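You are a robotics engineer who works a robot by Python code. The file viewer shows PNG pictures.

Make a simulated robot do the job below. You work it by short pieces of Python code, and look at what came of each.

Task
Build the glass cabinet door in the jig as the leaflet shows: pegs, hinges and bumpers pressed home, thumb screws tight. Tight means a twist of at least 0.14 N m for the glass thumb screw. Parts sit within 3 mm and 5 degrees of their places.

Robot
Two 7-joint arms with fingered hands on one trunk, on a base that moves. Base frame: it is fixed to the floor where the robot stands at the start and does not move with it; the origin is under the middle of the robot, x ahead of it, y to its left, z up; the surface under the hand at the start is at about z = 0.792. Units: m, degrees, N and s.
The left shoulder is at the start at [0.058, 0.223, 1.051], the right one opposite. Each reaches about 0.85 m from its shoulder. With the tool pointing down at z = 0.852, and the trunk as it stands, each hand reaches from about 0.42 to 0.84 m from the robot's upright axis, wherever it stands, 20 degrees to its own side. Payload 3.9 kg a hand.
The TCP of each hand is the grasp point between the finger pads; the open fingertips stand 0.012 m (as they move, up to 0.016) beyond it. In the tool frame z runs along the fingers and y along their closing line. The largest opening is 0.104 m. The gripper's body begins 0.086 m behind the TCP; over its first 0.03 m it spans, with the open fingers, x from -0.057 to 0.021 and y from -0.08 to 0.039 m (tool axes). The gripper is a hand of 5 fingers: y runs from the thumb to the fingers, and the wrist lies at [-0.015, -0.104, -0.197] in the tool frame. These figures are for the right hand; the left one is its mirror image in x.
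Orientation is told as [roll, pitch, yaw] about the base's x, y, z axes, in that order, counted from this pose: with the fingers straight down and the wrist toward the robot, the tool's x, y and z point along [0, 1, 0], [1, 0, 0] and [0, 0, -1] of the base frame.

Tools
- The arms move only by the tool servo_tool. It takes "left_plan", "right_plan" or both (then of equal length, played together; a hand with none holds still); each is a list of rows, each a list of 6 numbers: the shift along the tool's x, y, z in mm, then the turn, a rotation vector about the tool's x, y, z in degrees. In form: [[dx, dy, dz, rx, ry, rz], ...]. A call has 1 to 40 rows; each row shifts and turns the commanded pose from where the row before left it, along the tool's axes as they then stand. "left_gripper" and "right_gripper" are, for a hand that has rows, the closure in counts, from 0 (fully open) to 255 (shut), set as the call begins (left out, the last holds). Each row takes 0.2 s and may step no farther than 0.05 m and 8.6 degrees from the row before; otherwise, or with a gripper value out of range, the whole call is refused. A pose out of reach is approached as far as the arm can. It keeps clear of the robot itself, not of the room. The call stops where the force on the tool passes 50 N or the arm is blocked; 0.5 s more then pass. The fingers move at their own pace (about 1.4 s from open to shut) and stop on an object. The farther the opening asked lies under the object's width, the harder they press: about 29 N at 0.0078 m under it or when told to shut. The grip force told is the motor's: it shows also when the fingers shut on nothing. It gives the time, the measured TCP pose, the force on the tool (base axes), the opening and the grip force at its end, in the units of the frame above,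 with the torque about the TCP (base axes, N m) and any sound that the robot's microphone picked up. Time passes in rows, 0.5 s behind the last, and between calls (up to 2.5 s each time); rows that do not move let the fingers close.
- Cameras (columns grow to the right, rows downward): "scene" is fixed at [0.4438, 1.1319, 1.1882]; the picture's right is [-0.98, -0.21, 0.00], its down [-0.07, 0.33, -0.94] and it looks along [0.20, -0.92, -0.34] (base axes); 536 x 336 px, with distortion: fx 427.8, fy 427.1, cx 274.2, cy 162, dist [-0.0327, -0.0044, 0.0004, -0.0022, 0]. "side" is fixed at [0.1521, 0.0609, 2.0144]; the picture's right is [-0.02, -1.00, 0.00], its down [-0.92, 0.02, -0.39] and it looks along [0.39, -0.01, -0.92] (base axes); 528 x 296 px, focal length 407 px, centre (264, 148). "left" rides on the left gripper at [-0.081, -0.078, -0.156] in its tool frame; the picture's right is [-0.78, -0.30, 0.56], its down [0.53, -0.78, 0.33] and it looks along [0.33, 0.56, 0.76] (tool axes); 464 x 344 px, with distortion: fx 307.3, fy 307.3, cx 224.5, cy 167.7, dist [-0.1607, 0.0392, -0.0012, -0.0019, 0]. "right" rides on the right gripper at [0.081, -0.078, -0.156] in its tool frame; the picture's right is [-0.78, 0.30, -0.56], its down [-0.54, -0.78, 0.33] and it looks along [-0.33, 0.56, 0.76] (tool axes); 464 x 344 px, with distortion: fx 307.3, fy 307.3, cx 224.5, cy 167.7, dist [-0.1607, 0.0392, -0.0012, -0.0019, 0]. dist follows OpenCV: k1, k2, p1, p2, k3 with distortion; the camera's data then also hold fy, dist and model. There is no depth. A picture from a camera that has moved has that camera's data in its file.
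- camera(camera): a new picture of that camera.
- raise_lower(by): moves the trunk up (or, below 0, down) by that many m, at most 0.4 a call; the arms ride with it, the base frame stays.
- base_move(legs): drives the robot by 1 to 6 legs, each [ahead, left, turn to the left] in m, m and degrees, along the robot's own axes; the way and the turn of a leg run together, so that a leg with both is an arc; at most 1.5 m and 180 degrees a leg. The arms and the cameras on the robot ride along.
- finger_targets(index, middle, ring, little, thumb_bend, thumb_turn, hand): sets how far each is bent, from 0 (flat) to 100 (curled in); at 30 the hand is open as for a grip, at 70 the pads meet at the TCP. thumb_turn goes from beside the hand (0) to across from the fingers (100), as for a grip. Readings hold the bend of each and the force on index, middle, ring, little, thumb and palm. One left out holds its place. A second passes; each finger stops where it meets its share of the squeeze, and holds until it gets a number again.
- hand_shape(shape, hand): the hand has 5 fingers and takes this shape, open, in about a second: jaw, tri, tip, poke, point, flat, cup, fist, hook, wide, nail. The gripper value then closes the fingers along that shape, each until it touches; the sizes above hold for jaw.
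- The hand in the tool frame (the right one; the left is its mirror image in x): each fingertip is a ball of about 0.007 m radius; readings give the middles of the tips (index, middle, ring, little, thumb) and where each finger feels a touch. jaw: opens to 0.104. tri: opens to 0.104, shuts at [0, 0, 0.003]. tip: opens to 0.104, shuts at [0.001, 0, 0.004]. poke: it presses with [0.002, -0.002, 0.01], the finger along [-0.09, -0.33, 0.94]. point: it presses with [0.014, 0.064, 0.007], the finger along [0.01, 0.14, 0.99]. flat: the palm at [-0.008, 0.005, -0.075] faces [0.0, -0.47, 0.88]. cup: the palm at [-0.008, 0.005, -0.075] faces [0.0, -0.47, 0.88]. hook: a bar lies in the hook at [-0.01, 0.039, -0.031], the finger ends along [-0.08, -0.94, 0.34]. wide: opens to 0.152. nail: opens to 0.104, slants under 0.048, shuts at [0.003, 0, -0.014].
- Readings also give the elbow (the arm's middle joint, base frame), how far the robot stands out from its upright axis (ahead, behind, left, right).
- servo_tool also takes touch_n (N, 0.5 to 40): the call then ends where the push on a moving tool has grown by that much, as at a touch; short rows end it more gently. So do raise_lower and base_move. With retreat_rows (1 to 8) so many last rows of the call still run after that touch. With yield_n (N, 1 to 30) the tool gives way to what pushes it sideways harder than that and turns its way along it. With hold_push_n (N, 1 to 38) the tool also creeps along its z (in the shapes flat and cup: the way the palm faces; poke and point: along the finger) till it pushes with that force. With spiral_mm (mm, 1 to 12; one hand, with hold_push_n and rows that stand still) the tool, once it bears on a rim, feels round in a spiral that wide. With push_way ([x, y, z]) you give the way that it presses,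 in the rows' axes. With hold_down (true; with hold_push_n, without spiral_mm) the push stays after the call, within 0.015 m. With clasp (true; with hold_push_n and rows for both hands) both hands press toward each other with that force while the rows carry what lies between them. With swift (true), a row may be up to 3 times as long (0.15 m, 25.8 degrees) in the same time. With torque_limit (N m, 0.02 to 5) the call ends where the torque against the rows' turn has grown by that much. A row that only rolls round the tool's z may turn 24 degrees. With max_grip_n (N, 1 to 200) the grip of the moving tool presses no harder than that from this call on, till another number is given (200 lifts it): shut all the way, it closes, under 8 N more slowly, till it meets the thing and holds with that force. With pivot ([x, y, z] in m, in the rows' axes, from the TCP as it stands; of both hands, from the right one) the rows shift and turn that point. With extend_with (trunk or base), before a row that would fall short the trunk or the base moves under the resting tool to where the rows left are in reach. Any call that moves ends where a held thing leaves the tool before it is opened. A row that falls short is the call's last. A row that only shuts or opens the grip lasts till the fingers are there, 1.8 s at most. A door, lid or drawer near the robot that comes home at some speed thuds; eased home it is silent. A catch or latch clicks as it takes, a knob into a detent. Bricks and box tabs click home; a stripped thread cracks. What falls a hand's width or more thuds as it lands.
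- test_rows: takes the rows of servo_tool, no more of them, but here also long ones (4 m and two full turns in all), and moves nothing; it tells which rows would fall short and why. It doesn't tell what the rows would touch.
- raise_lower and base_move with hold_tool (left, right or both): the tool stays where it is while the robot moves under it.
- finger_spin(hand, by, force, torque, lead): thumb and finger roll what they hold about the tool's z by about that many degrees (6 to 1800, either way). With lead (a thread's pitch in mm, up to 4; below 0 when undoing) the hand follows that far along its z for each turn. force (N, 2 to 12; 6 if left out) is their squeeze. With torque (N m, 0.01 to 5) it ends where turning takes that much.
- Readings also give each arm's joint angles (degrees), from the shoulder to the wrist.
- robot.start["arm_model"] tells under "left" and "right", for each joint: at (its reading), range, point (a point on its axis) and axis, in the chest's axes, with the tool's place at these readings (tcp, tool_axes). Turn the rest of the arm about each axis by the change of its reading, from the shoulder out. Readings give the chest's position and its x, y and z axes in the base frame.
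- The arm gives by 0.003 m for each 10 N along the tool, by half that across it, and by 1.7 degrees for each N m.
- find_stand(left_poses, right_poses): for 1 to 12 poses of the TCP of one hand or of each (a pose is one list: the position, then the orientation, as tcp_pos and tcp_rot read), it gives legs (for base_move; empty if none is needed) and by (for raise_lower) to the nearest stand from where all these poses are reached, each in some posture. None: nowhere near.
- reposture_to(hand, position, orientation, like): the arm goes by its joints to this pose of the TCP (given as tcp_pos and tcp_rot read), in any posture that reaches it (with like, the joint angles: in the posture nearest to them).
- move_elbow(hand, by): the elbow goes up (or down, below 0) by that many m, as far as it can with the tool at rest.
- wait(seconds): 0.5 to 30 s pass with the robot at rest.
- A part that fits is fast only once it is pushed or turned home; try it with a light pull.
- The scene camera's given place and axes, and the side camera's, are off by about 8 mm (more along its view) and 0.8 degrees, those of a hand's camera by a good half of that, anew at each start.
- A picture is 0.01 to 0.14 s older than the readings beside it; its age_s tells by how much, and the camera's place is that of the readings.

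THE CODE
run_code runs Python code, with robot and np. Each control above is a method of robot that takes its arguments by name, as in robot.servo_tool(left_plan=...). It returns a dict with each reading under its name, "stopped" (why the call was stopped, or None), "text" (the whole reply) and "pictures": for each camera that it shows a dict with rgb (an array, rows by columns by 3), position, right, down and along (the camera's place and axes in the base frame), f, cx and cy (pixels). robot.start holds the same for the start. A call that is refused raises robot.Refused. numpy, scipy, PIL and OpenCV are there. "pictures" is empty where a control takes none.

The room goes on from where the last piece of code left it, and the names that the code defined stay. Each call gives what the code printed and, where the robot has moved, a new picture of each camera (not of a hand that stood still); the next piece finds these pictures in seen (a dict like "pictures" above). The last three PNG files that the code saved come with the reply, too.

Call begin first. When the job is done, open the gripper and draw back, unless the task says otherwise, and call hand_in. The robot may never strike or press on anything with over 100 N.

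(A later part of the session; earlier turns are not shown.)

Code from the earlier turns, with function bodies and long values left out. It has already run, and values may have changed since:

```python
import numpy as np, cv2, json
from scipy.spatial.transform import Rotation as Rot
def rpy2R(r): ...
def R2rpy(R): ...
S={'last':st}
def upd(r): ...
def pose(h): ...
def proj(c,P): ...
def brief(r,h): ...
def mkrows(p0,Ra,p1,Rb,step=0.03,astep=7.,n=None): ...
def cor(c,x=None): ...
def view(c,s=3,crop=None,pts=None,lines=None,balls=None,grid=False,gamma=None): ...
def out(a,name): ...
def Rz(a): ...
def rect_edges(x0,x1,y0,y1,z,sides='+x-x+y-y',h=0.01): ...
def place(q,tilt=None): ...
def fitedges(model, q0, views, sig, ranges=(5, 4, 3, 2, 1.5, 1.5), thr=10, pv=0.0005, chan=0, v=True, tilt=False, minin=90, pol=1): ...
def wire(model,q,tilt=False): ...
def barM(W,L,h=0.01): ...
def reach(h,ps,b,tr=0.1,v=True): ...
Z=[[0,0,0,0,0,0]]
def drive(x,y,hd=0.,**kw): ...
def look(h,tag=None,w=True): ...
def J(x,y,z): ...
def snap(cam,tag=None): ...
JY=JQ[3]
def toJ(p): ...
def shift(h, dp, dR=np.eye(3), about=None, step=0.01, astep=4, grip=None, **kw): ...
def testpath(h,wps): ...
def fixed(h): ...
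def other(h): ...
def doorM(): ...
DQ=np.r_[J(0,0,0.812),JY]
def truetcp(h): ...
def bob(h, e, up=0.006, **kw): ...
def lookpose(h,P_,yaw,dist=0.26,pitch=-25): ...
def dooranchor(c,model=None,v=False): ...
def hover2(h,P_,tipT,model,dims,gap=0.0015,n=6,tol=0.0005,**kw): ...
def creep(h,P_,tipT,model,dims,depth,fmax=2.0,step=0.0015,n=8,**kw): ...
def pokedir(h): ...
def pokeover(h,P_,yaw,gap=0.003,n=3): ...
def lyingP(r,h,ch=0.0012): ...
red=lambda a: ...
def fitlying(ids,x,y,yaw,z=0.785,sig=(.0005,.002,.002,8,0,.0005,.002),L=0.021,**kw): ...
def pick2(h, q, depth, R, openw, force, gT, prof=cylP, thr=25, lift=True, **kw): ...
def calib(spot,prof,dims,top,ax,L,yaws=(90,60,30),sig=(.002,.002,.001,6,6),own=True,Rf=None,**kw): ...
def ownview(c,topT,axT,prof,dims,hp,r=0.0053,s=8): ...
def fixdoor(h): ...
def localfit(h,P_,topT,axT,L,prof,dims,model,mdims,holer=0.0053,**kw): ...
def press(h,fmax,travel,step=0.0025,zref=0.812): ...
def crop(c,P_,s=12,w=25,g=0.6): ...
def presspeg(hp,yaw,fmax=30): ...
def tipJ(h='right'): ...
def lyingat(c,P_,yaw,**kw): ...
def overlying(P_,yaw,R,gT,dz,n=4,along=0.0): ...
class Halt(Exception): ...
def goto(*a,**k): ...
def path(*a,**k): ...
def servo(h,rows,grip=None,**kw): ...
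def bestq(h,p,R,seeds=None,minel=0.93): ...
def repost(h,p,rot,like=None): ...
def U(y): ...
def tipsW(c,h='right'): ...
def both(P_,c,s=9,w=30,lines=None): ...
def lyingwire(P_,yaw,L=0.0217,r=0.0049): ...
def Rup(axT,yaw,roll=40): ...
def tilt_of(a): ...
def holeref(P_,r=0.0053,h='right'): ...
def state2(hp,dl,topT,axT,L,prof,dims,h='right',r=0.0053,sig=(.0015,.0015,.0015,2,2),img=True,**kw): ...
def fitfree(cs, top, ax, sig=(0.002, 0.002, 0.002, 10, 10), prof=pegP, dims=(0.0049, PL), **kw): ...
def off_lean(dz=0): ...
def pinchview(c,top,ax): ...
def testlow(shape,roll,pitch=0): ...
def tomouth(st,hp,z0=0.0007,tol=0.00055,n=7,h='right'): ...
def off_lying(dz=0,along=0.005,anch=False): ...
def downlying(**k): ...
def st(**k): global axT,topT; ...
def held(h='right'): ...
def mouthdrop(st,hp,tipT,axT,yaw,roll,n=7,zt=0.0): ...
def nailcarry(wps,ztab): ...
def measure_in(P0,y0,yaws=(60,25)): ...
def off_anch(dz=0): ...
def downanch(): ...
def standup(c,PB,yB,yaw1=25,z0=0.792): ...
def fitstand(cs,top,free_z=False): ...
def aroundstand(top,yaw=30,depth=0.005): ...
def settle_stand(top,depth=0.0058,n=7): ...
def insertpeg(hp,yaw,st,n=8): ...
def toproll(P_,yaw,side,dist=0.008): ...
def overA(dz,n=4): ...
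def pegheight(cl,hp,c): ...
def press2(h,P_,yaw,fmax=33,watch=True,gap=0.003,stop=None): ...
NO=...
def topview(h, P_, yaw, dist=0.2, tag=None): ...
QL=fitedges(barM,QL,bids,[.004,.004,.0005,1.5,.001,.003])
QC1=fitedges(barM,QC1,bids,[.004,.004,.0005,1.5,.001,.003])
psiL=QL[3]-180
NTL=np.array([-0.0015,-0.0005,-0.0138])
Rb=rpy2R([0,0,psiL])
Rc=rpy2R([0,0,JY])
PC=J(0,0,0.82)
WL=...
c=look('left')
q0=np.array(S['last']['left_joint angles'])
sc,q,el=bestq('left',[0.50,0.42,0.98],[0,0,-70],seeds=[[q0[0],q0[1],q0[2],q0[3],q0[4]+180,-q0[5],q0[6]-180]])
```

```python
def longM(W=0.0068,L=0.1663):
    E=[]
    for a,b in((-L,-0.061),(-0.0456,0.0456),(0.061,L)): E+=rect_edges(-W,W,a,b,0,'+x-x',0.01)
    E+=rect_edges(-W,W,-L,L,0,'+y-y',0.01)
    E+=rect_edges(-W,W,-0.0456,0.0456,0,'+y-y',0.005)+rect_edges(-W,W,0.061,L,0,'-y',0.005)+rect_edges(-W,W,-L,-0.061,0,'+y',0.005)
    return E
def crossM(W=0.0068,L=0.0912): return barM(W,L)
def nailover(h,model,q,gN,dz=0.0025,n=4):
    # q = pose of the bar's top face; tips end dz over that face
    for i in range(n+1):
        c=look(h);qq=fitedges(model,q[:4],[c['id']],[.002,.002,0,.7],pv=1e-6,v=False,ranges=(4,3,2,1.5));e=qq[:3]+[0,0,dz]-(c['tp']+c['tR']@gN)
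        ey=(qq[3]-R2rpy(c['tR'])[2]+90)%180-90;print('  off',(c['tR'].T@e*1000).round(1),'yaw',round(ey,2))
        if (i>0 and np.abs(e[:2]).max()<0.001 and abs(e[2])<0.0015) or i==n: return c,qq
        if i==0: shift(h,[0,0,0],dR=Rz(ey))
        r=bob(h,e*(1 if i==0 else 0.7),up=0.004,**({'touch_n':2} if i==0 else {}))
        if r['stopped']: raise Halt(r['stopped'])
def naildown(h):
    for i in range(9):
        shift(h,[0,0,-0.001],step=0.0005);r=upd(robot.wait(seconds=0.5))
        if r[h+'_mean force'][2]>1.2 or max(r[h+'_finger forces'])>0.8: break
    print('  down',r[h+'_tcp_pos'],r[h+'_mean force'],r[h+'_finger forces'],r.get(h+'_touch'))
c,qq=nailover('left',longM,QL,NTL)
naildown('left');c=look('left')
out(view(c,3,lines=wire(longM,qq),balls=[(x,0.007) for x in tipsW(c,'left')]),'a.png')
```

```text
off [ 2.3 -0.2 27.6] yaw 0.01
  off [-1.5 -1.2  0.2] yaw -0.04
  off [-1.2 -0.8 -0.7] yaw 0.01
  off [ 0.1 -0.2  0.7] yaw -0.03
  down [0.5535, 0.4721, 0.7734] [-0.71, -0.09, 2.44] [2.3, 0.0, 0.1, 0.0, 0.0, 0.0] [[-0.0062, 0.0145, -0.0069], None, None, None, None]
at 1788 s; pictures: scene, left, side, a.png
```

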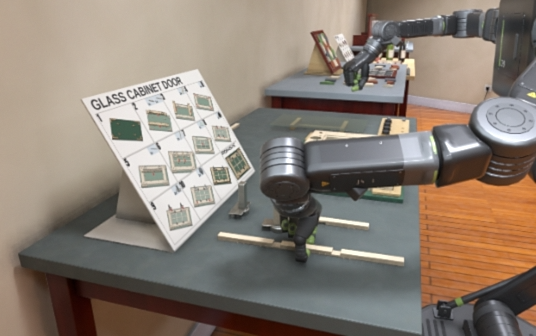

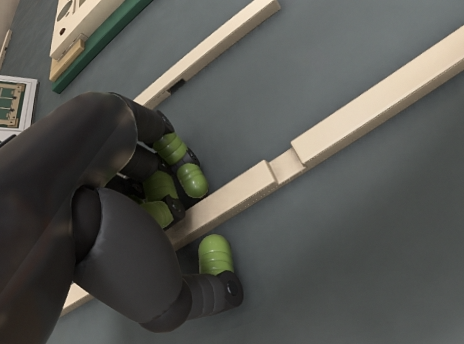

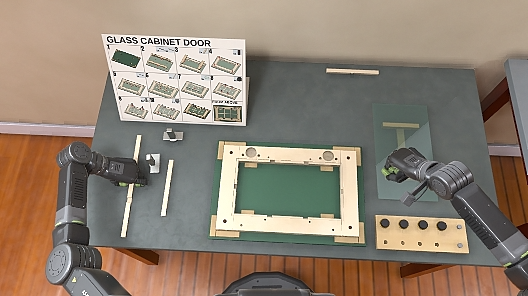

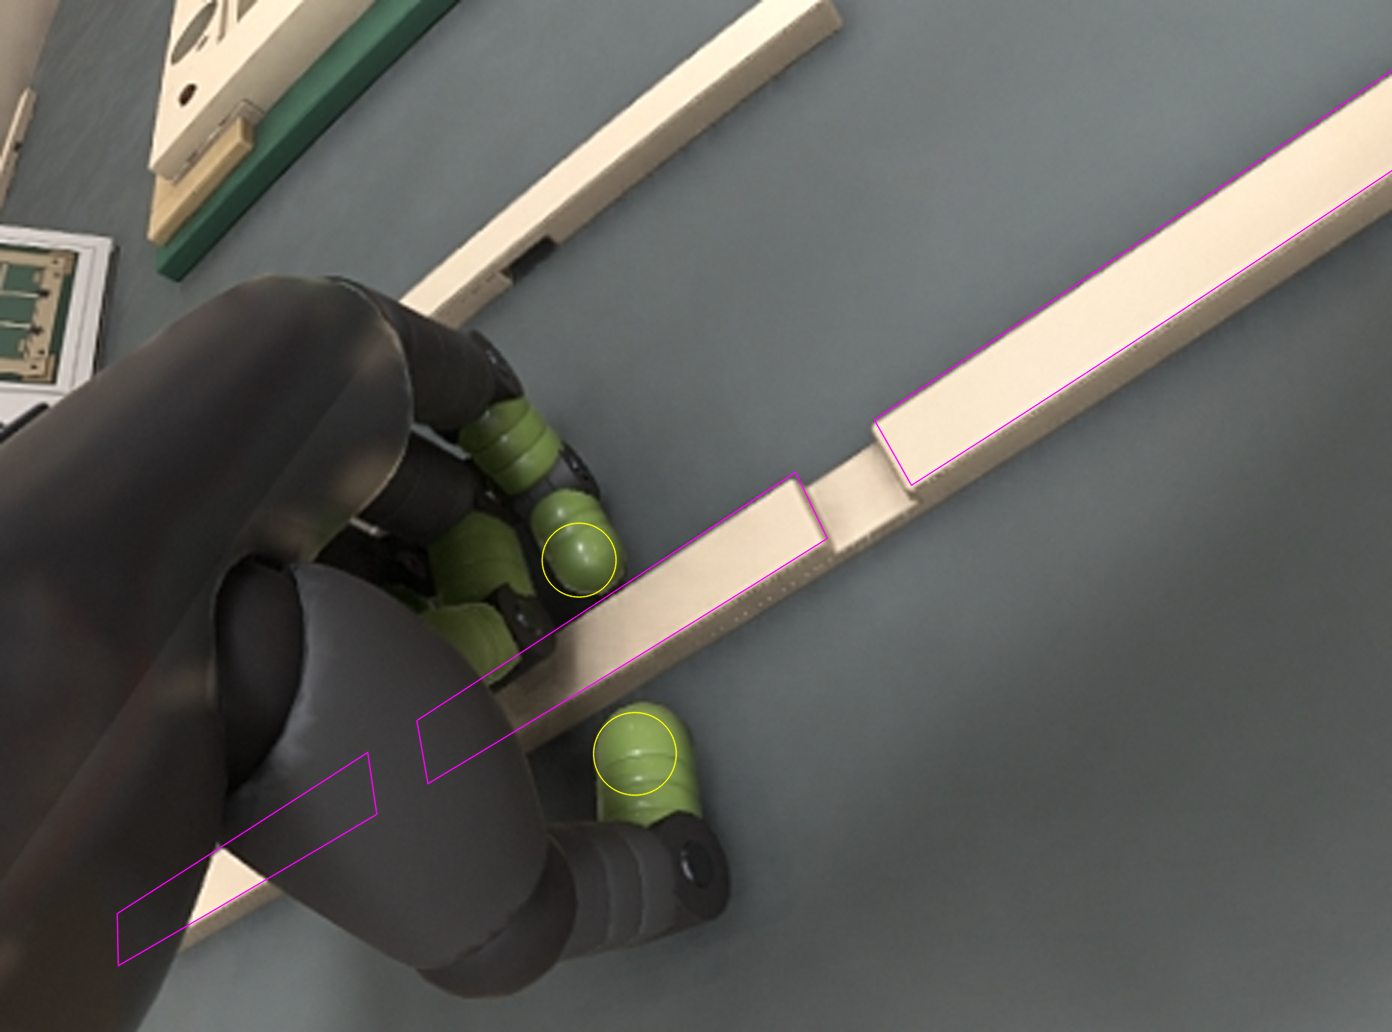

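```python
def partfit(cs,model,q,tilt=(0,0),sig=(.002,.002,.002,1,2,2),**kw):
    return fitedges(model,np.r_[q[:4],tilt],[c['id'] for c in cs],sig,tilt=True,**dict(dict(pv=1e-6,v=False,ranges=(6,4,3,2,1.5)),**kw))
r=servo('left',Z*6,255,max_grip_n=10);brief(r,'left');print(r.get('left_touch'))
r=shift('left',[0,0,0.012],step=0.002);brief(r,'left');print(r.get('left_touch'),r['left_fingertips'])
c=look('left');cs=snap('scene')
q=partfit([c],longM,QL[:4]+[0,0,0.0115,0]);print(q)
out(view(c,2,lines=wire(longM,q,True)),'a.png');out(view(cs,5,(200,190,420,290)),'b.png')
```

```text
left pos [0.5536, 0.4721, 0.7733] rot [0.0, 0.0, -92.7] F [-0.5, -0.5, 3.2] T [-0.05, 0.02, -0.01] w 0.0101 gf 10.0 ff [12.0, 0.1, 0.1, 0.0, 9.1, 0.0] stopped None {}
[[-0.0026, 0.0072, -0.0101], None, None, None, [-0.0012, -0.0085, -0.0132]]
left pos [0.5532, 0.4739, 0.7837] rot [0.1, 0.1, -92.7] F [-0.3, 0.3, -0.3] T [-0.01, 0.01, 0.03] w 0.0091 gf 10.0 ff [8.8, 0.0, 0.0, 0.0, 9.2, 0.1] stopped None {}
[[-0.0019, 0.0062, -0.0119], None, None, None, [-0.0011, -0.0084, -0.0116]] [[-0.0031, 0.0106, -0.013], [0.0092, -0.0026, -0.0592], [0.0259, -0.0041, -0.0657], [0.0372, -0.0048, -0.0708], [-0.0019, -0.014, -0.0159]]
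[ 0.5519  0.4734  0.7976 87.5965 -1.8082 -4.216 ]
at 1793 s; pictures: scene, left, side, a.png, b.png
```

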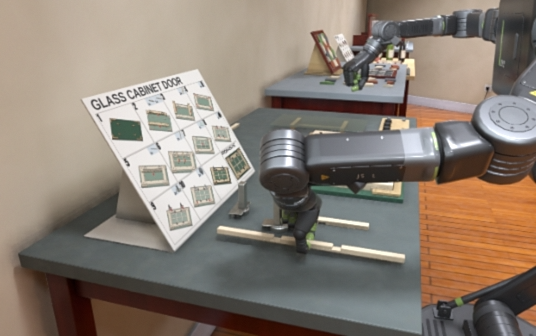

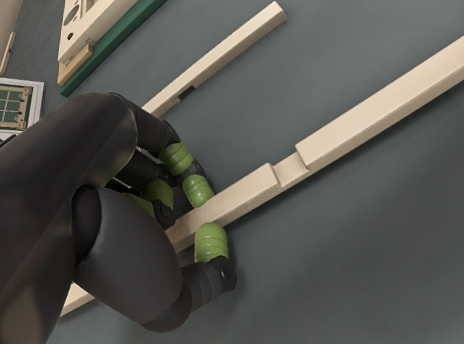

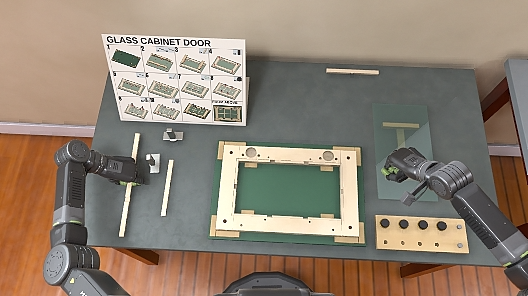

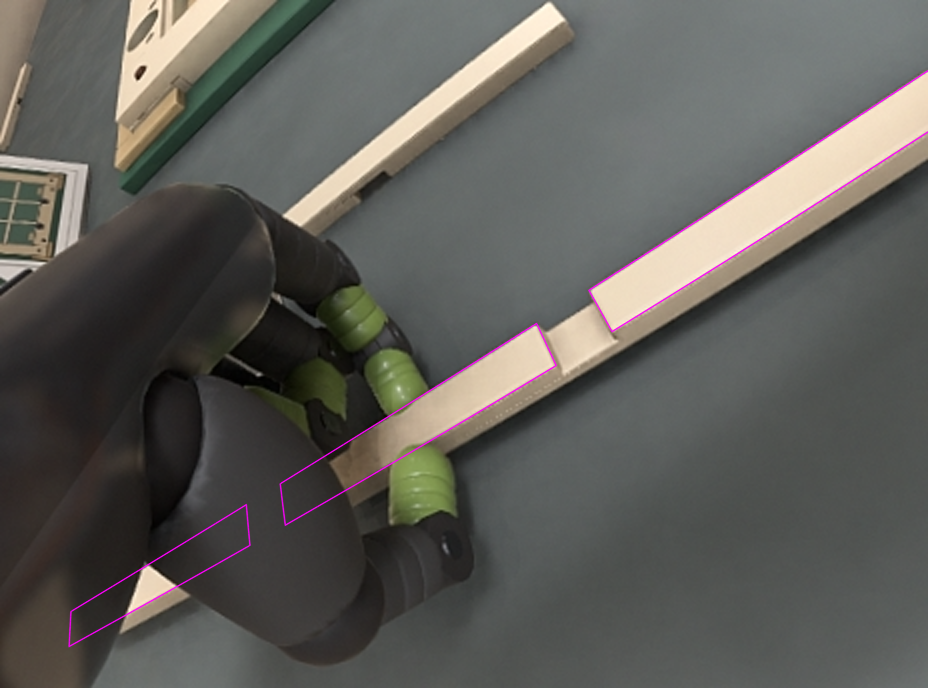

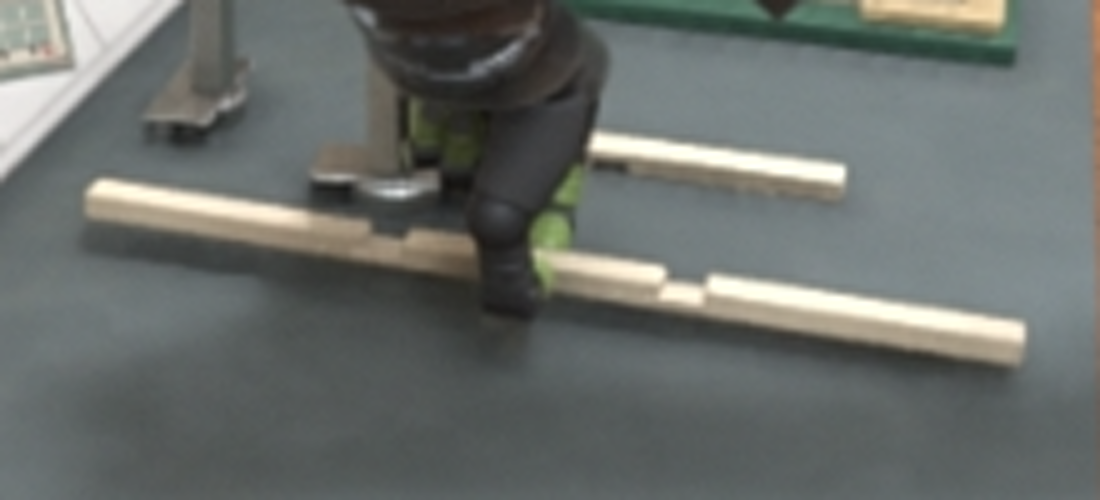

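```python
WL=[(np.array([0.55,0.472,0.868]),Rb),(np.array([0.51,0.33,0.868]),Rb),(np.array([0.50,0.15,0.868]),rpy2R([0,0,-45])),(PC+[0,0,0.015]-Rc@NTL,Rc)]
path('left',WL,step=0.015,astep=3.5);print(S['last']['left_joint angles'],S['last']['left_elbow'],S['last'].get('left_touch'))
RV=lookpose('right',J(0,-0.13,0.81),70,0.30,-5);print(RV[0])
goto('right',RV[0],RV[1])
cr=fixdoor('right');c=look('left');dooranchor(c)
out(np.hstack([view(c,2,lines=wire(doorM,DQ)),view(cr,2,lines=wire(doorM,DQ))]),'a.png')
```

```text
left pos [0.5201, -0.0184, 0.8245] rot [-0.2, 0.1, -4.1] F [-0.8, 0.7, -0.9] T [-0.04, 0.0, -0.01] w 0.0091 gf 10.0 ff [7.8, 0.1, 0.0, 0.0, 7.9, 0.0] stopped None {}
[42.8, 2.3, -60.9, 100.8, 5.0, -97.5, 58.3] [0.3189, 0.2707, 0.9056] [[-0.0031, 0.0061, -0.0111], None, None, None, [-0.0032, -0.0074, -0.0139]]
[ 0.5658 -0.2586  0.9154]
right pos [0.5675, -0.2571, 0.9157] rot [0.0, -5.2, 69.9] F [0.4, 1.0, 0.1] T [-0.03, 0.04, 0.01] w 0.0003 gf 0.0 ff [0.0, 0.0, 0.1, 0.0, 0.0, 0.0] stopped None {}
at 1807 s; pictures: scene, right, left, side, a.png
```

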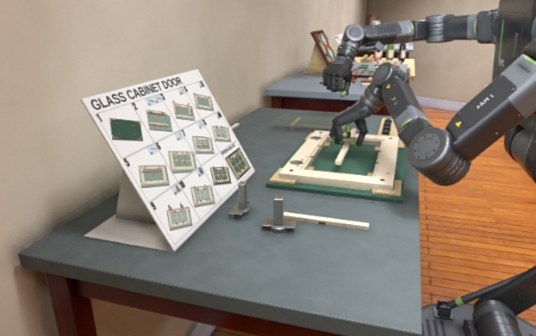

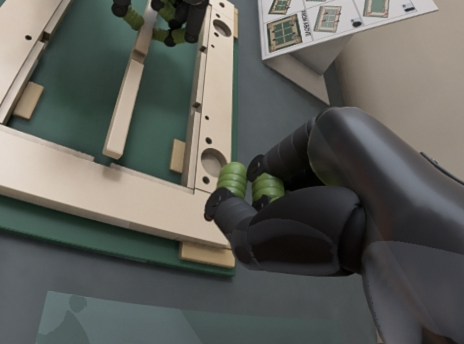

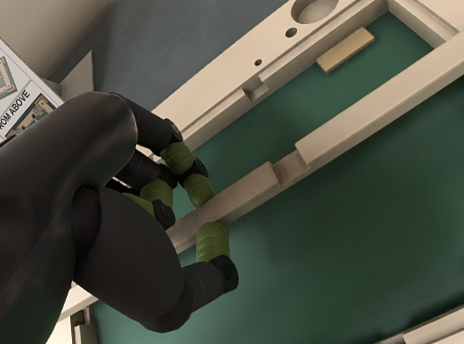

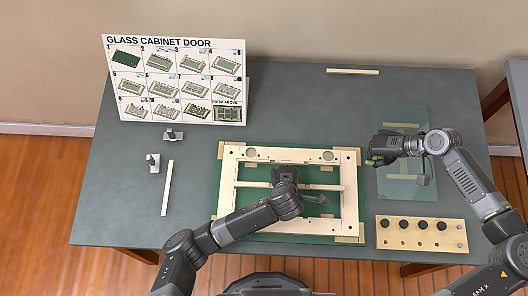

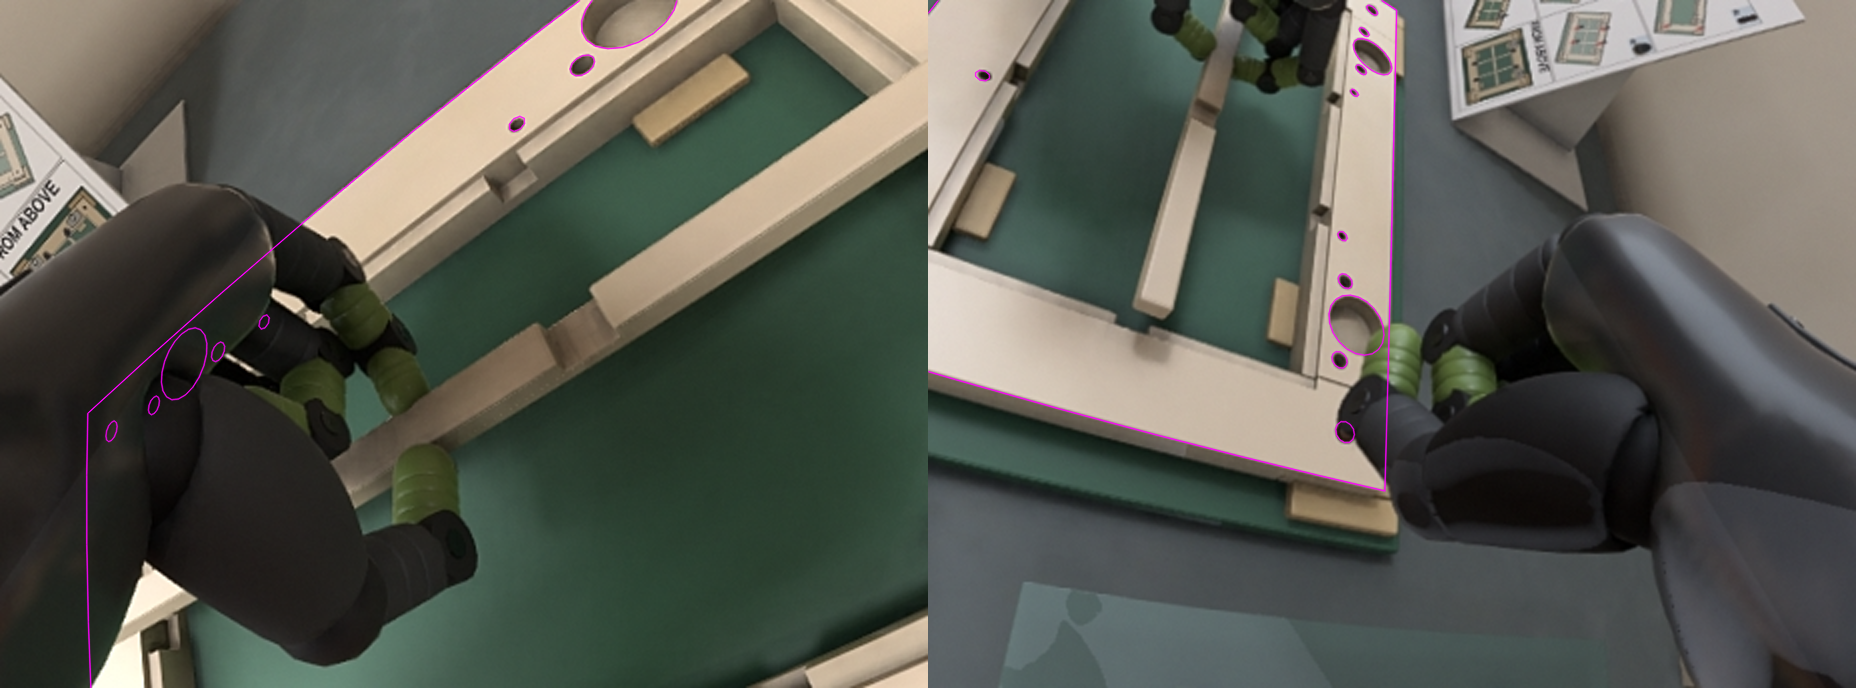

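```python
r=upd(robot.move_elbow(hand='left',by=0.08));print(r['left_elbow'],r['left_joint angles'],r['left_finger forces'])
def look2(h):
    c=look(h);dooranchor(c);o=fixed(other(h));dooranchor(o);return c,o
def qinfo(q,L):
    o,R=place(q,q[4:6]);a,b=toJ(o+R@[0,L,0]),toJ(o-R@[0,L,0])
    print('  centre',(toJ(o)*1000).round(1),'yaw %.2f'%((q[3]-JY+45)%90-45),'tilt',q[4:6].round(1),'ends',(a*1000).round(1),(b*1000).round(1))
c,cr=look2('left')
q0=np.r_[c['tp']+c['tR']@[-0.0005,-0.001,-0.016],JY]
q=partfit([c,cr],longM,q0,tilt=(0.5,4),sig=(.003,.003,.003,1,2,6),minin=60);qinfo(q,0.1663)
out(np.hstack([view(c,2,lines=wire(longM,q,True)),view(cr,4,(30,0,262,172),lines=wire(longM,q,True))]),'a.png')
```

```text
[0.3863, 0.3078, 0.9909] [62.9, 8.9, -82.4, 100.9, 24.1, -91.8, 80.4] [8.0, 0.1, 0.0, 0.1, 7.9, 0.1]
  centre [  0.6  -0.9 840.6] yaw 0.76 tilt [0.7 5.4] ends [ -1.4 165.4 842.6] [   2.7 -167.1  838.6]
at 1808 s; pictures: scene, side, a.png
```

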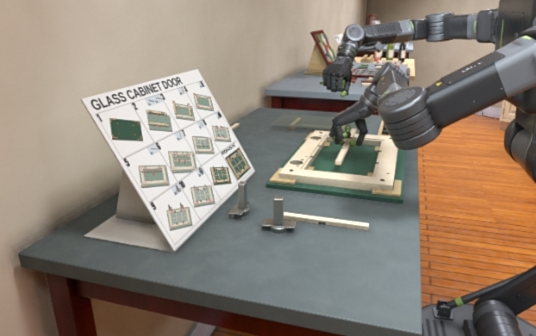

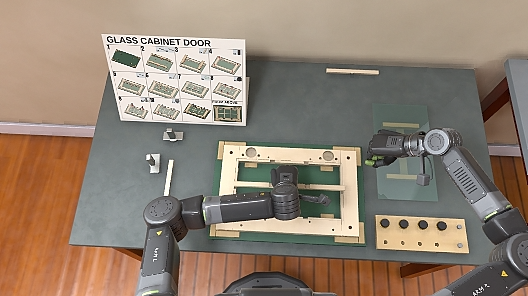

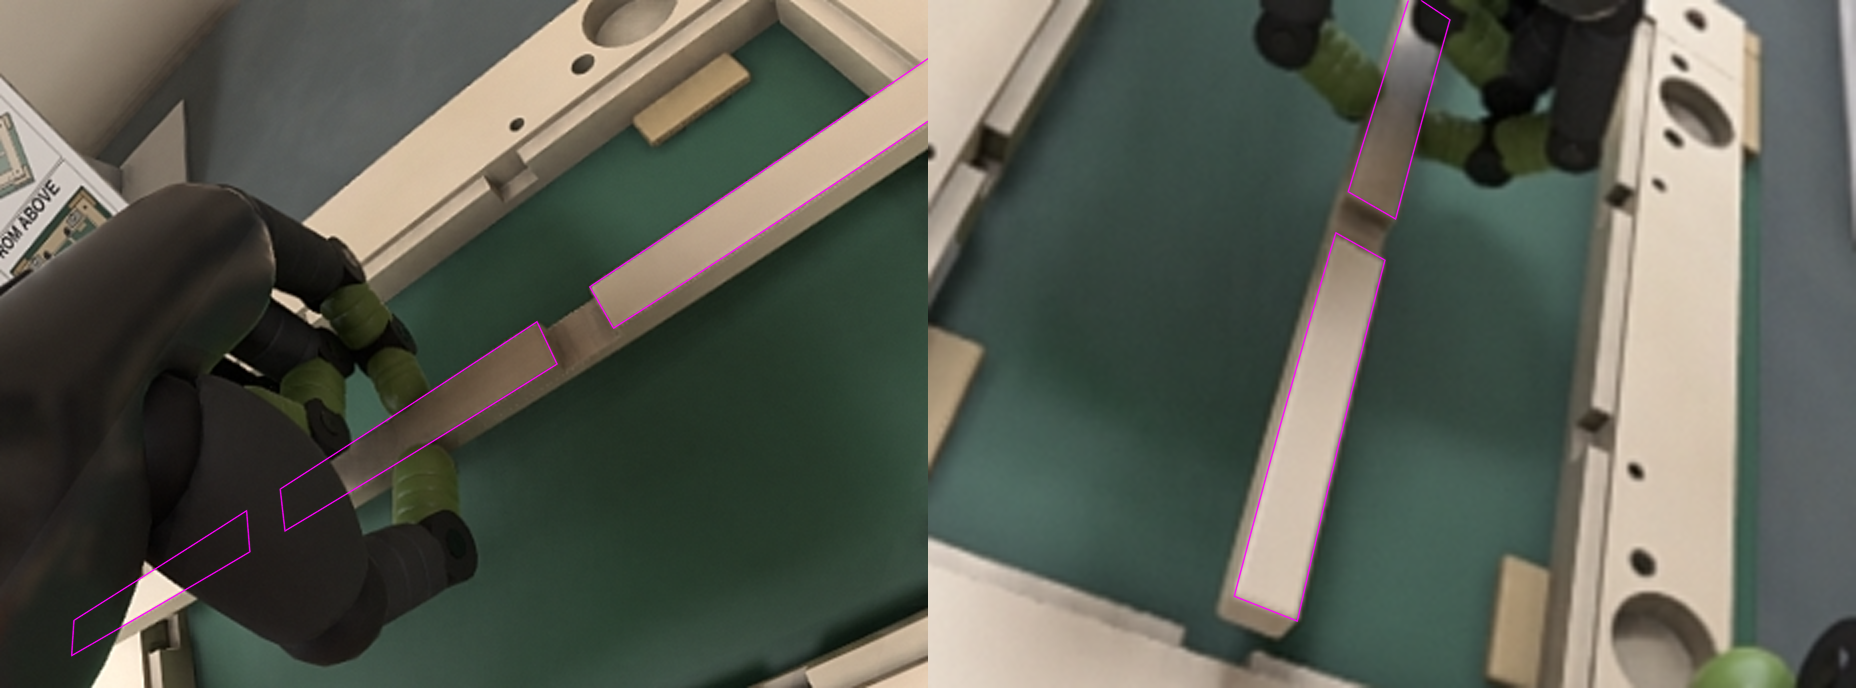

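```python
HOLD={}
def sethold(h,c,q):
    o,R=place(q,q[4:6]);HOLD[h]=(c['tR'].T@(o-c['tp']),c['tR'].T@R)
def qfrom(o,R):
    e=Rot.from_matrix(R).as_euler('xyz',degrees=True);return np.r_[o,e[2],e[0],e[1]]
def measbar(h,model,L,sig=(.0015,.0015,.0015,.5,1,2),keep=True,**kw):
    c,o=look2(h);q0=qfrom(c['tp']+c['tR']@HOLD[h][0],c['tR']@HOLD[h][1])
    q=partfit([c,o],model,q0,tilt=q0[4:6],sig=sig,minin=60,**kw);qinfo(q,L)
    if keep: sethold(h,c,q)
    return q,c,o
def alignbar(h,model,L,o1,yaw1,n=5,tol=0.0005,up=0.004,tilt=(0,0),**kw):
    for i in range(n+1):
        q,c,o=measbar(h,model,L,**kw);o0,R0=place(q,q[4:6]);R1=place(np.r_[o1,yaw1],tilt)[1];e=o1-o0;dR=R1@R0.T;rv=Rot.from_matrix(dR).as_rotvec(degrees=True)
        endoff=abs(np.radians(rv[2]))*L
        if (np.abs(e[:2]).max()<tol+0.00005*i and endoff<0.0005+0.00005*i and abs(e[2])<0.001 and np.abs(R0.T@rv)[0]<0.5) or i==n: return q,c,o
        g=1 if i==0 else 0.7;dR=Rot.from_rotvec(rv*g,degrees=True).as_matrix();p,R=pose(h);u=max(up+e[2],0) if e[2]>-up else 0
        p1=o0+dR@(p-o0)+[e[0]*g,e[1]*g,u];dn=e[2]-u
        rows=mkrows(p,R,p1,dR@R,0.006,3)+mkrows(p1,dR@R,p1+[0,0,dn],dR@R,0.0025 if dn>-0.01 else 0.004)
        r=servo(h,rows)
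        if r['stopped']: raise Halt(r['stopped'])
q[5]=6.3;sethold('left',c,q)
q,c,cr=alignbar('left',longM,0.1663,J(0,0,0.8245),JY)
def showbar(q,model,c,o,P_): 
    uv=proj(cor(o),P_).astype(int);x0=int(np.clip(uv[0]-57,0,464-114));y0=int(np.clip(uv[1]-43,0,344-86))
    return np.hstack([view(c,2,lines=wire(model,q,True)),view(o,8,(x0,y0,x0+114,y0+86),lines=wire(model,q,True))])
out(showbar(q,longM,c,cr,NO['R']),'a.png')
```

```text
centre [  0.5  -0.9 840.7] yaw 0.79 tilt [0.8 5.6] ends [ -1.5 165.3 843. ] [   2.6 -167.2  838.4]
  centre [ -0.5  -0.7 824.4] yaw 0.14 tilt [-0.1  0.8] ends [ -0.9 165.6 824.1] [  -0.1 -167.   824.6]
  centre [ -0.2  -0.4 824.9] yaw 0.27 tilt [-0.1  0.2] ends [ -0.9 165.9 824.7] [   0.6 -166.7  825.2]
  centre [  0.3  -0.3 824.6] yaw 0.25 tilt [ 0.2 -0.2] ends [ -0.4 166.  825.2] [   1.1 -166.6  823.9]
  centre [ -1.1   1.  824.5] yaw -0.05 tilt [ 0.5 -1. ] ends [ -1.  167.3 825.9] [  -1.2 -165.3  823.1]
  centre [ -0.3  -0.1 823.4] yaw -0.17 tilt [-0.4  0.3] ends [  0.2 166.2 822.2] [  -0.8 -166.4  824.5]
at 1817 s; pictures: scene, left, side, a.png
```

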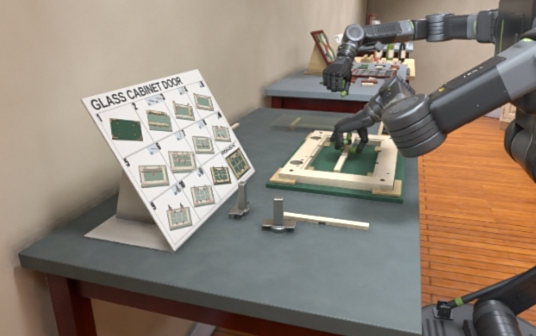

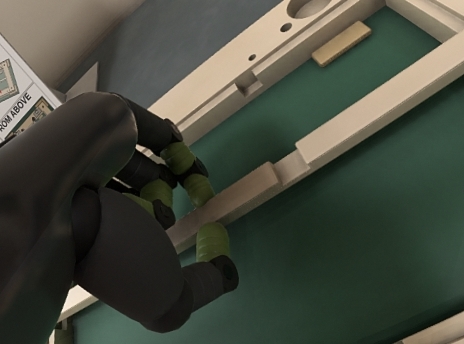

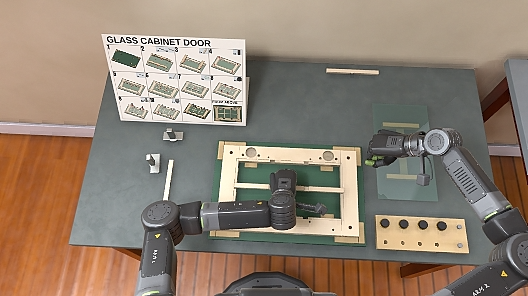

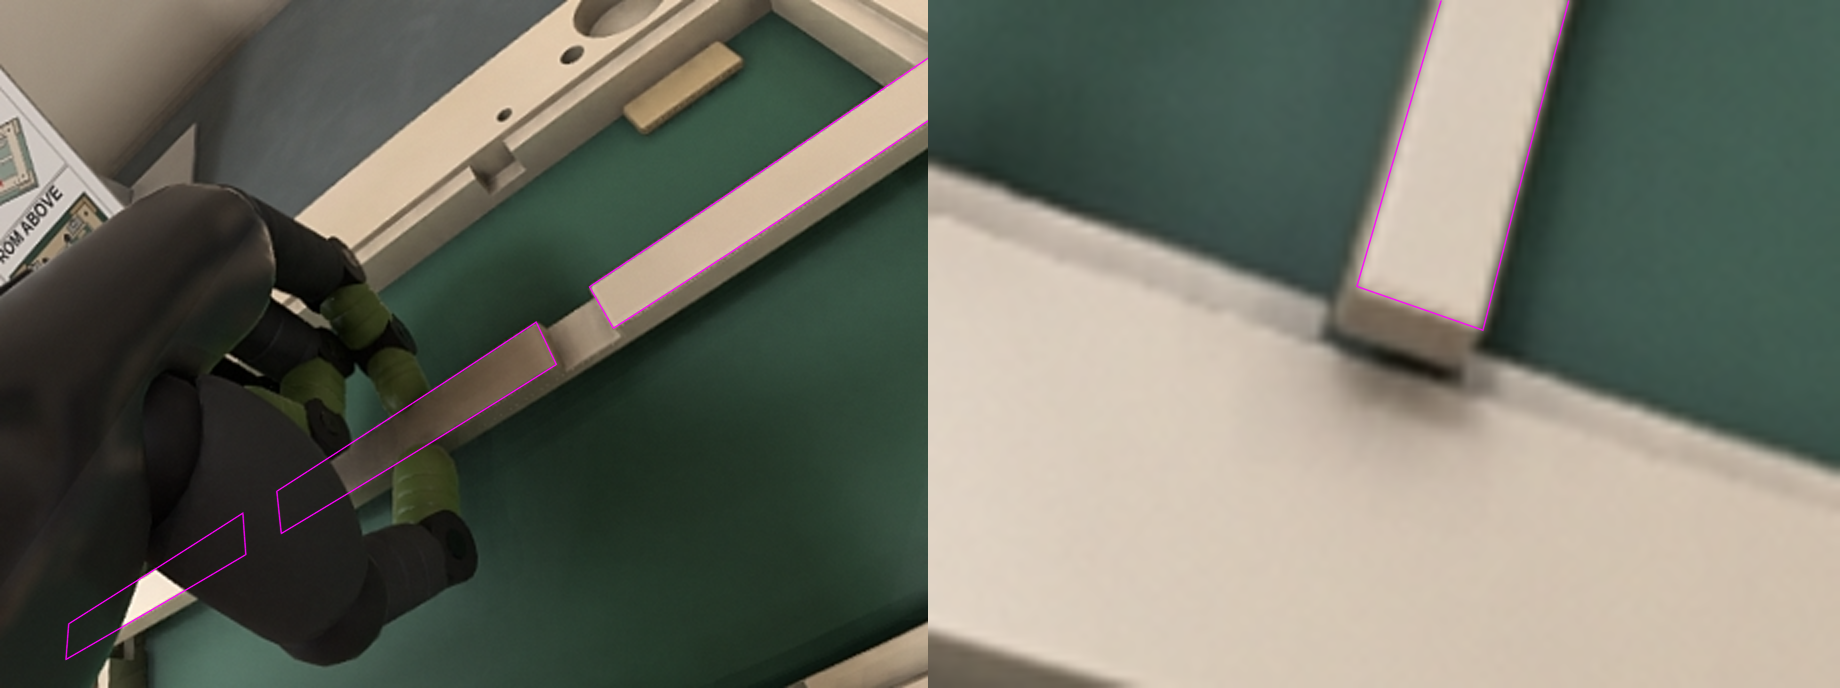

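```python
r=shift('left',[0,0,-0.0145],step=0.0012,touch_n=2);brief(r,'left')
q,c,cr=measbar('left',longM,0.1663,sig=(.002,.002,.002,.7,3,3),ranges=(9,6,4,3,2,1.5));cs=snap('scene')
out(showbar(q,longM,c,cr,NO['R']),'a.png');out(view(cs,8,(290,120,390,200)),'b.png')
```

```text
left pos [0.5236, -0.0176, 0.795] rot [-1.4, -5.5, -5.1] F [0.2, -0.7, 0.5] T [0.03, 0.0, -0.02] w 0.0092 gf 9.7 ff [8.9, 0.0, 0.0, 0.0, 8.7, 0.0] stopped stopped in row 12 (left hand): the force on the tool changed by as much as was asked; the commanded pose now lies on the row's line, as far along as the tool got {}
  centre [  0.9  -0.5 814.7] yaw -0.27 tilt [1.9 1.3] ends [  1.8 165.7 820.3] [   0.  -166.7  809.1]
at 1820 s; pictures: scene, left, side, a.png, b.png
```

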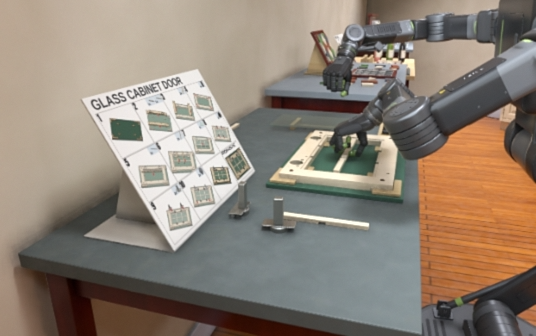

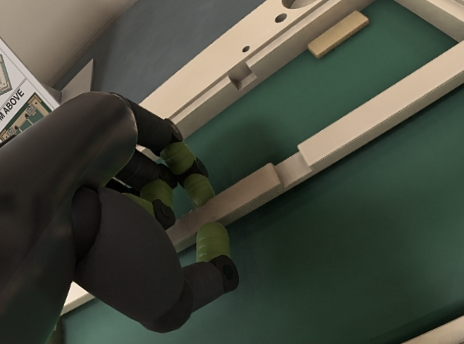

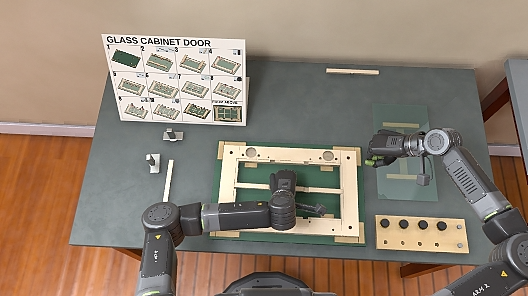

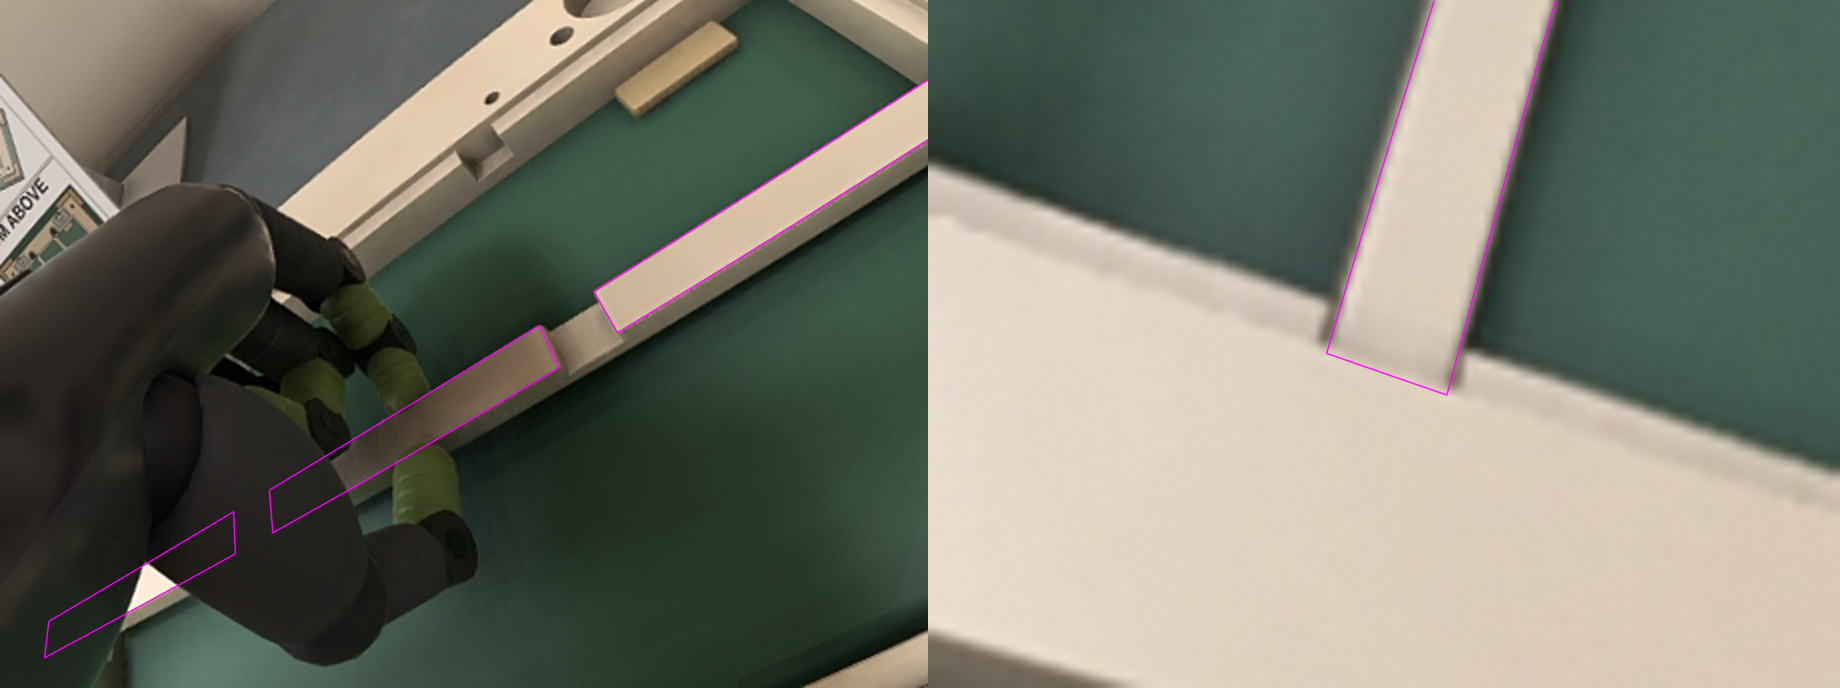

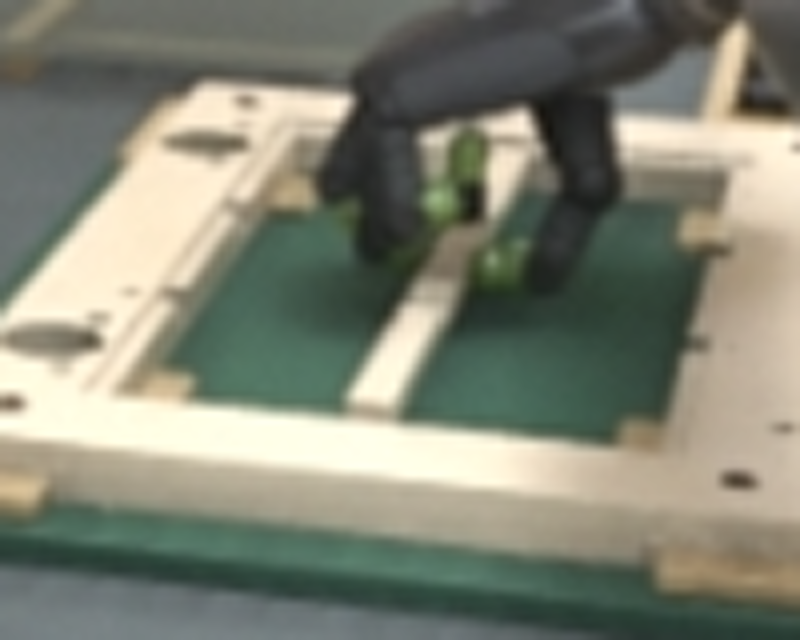

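```python
def endfix(h,model,L,o1,yaw1,n=5,dz=0.003):
    for i in range(n):
        q,c,o=measbar(h,model,L,sig=(.002,.002,.002,.7,3,3),ranges=(9,6,4,3,2,1.5));o0,R0=place(q,q[4:6]);R1=Rz(yaw1)
        E=[o0+s*R0@[0,L,0] for s in(1,-1)];T=[o1+s*R1@[0,L,0] for s in(1,-1)];hz=[e[2]-o1[2] for e in E]
        if max(hz)<0.0025: return True,q,c,o
        k=int(np.argmax(hz));lat=(T[k]-E[k])@R1[:,0];s=(1,-1)[k]
        ang=-s*np.degrees(lat/(2*L)) if hz[k]>0.008 else 0
        print('   high end',k,'lateral %.1f'%(lat*1000),'F',S['last'][h+'_mean force'])
        if ang: shift(h,[0,0,0.0003],dR=Rz(ang),about=E[1-k],astep=0.15)
        r=shift(h,[0,0,-min(dz,hz[k]/2)],step=0.0008,touch_n=2);print('   ',r['stopped'] and 'touch',r[h+'_force'])
    q,c,o=measbar(h,model,L,sig=(.002,.002,.002,.7,3,3),ranges=(9,6,4,3,2,1.5));return False,q,c,o
ok,q,c,cr=endfix('left',longM,0.1663,J(0,0,0.808),JY,n=3);print(ok,S['last']['left_mean force']);cs=snap('scene')
out(showbar(q,longM,c,cr,NO['R']),'a.png');out(view(cs,8,(290,120,390,200)),'b.png')
```

```text
centre [  0.8  -0.5 815. ] yaw -0.21 tilt [2.  1.4] ends [  1.6 165.7 820.9] [   0.1 -166.7  809.1]
   high end 0 lateral -1.6 F [0.11, -0.21, -0.06]
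    None [0.7, 0.0, 0.2]
  centre [ -1.2   0.3 812.8] yaw 0.48 tilt [1.5 0.5] ends [ -2.5 166.5 817.1] [   0.2 -166.   808.4]
   high end 0 lateral 2.5 F [-0.1, -0.16, -0.24]
    None [0.3, 0.1, 0.7]
  centre [ -0.5  -0.4 809.5] yaw 0.35 tilt [0.5 0.5] ends [ -1.5 165.9 810.8] [   0.5 -166.7  808.1]
   high end 0 lateral 1.5 F [0.01, -0.18, -0.6]
    touch [0.9, -0.4, 0.7]
  centre [ -0.5  -0.3 809.1] yaw 0.23 tilt [0.3 1.6] ends [ -1.1 166.  809.9] [   0.2 -166.6  808.3]
False [0.41, 0.5, 0.78]
at 1828 s; pictures: scene, left, side, a.png, b.png
```

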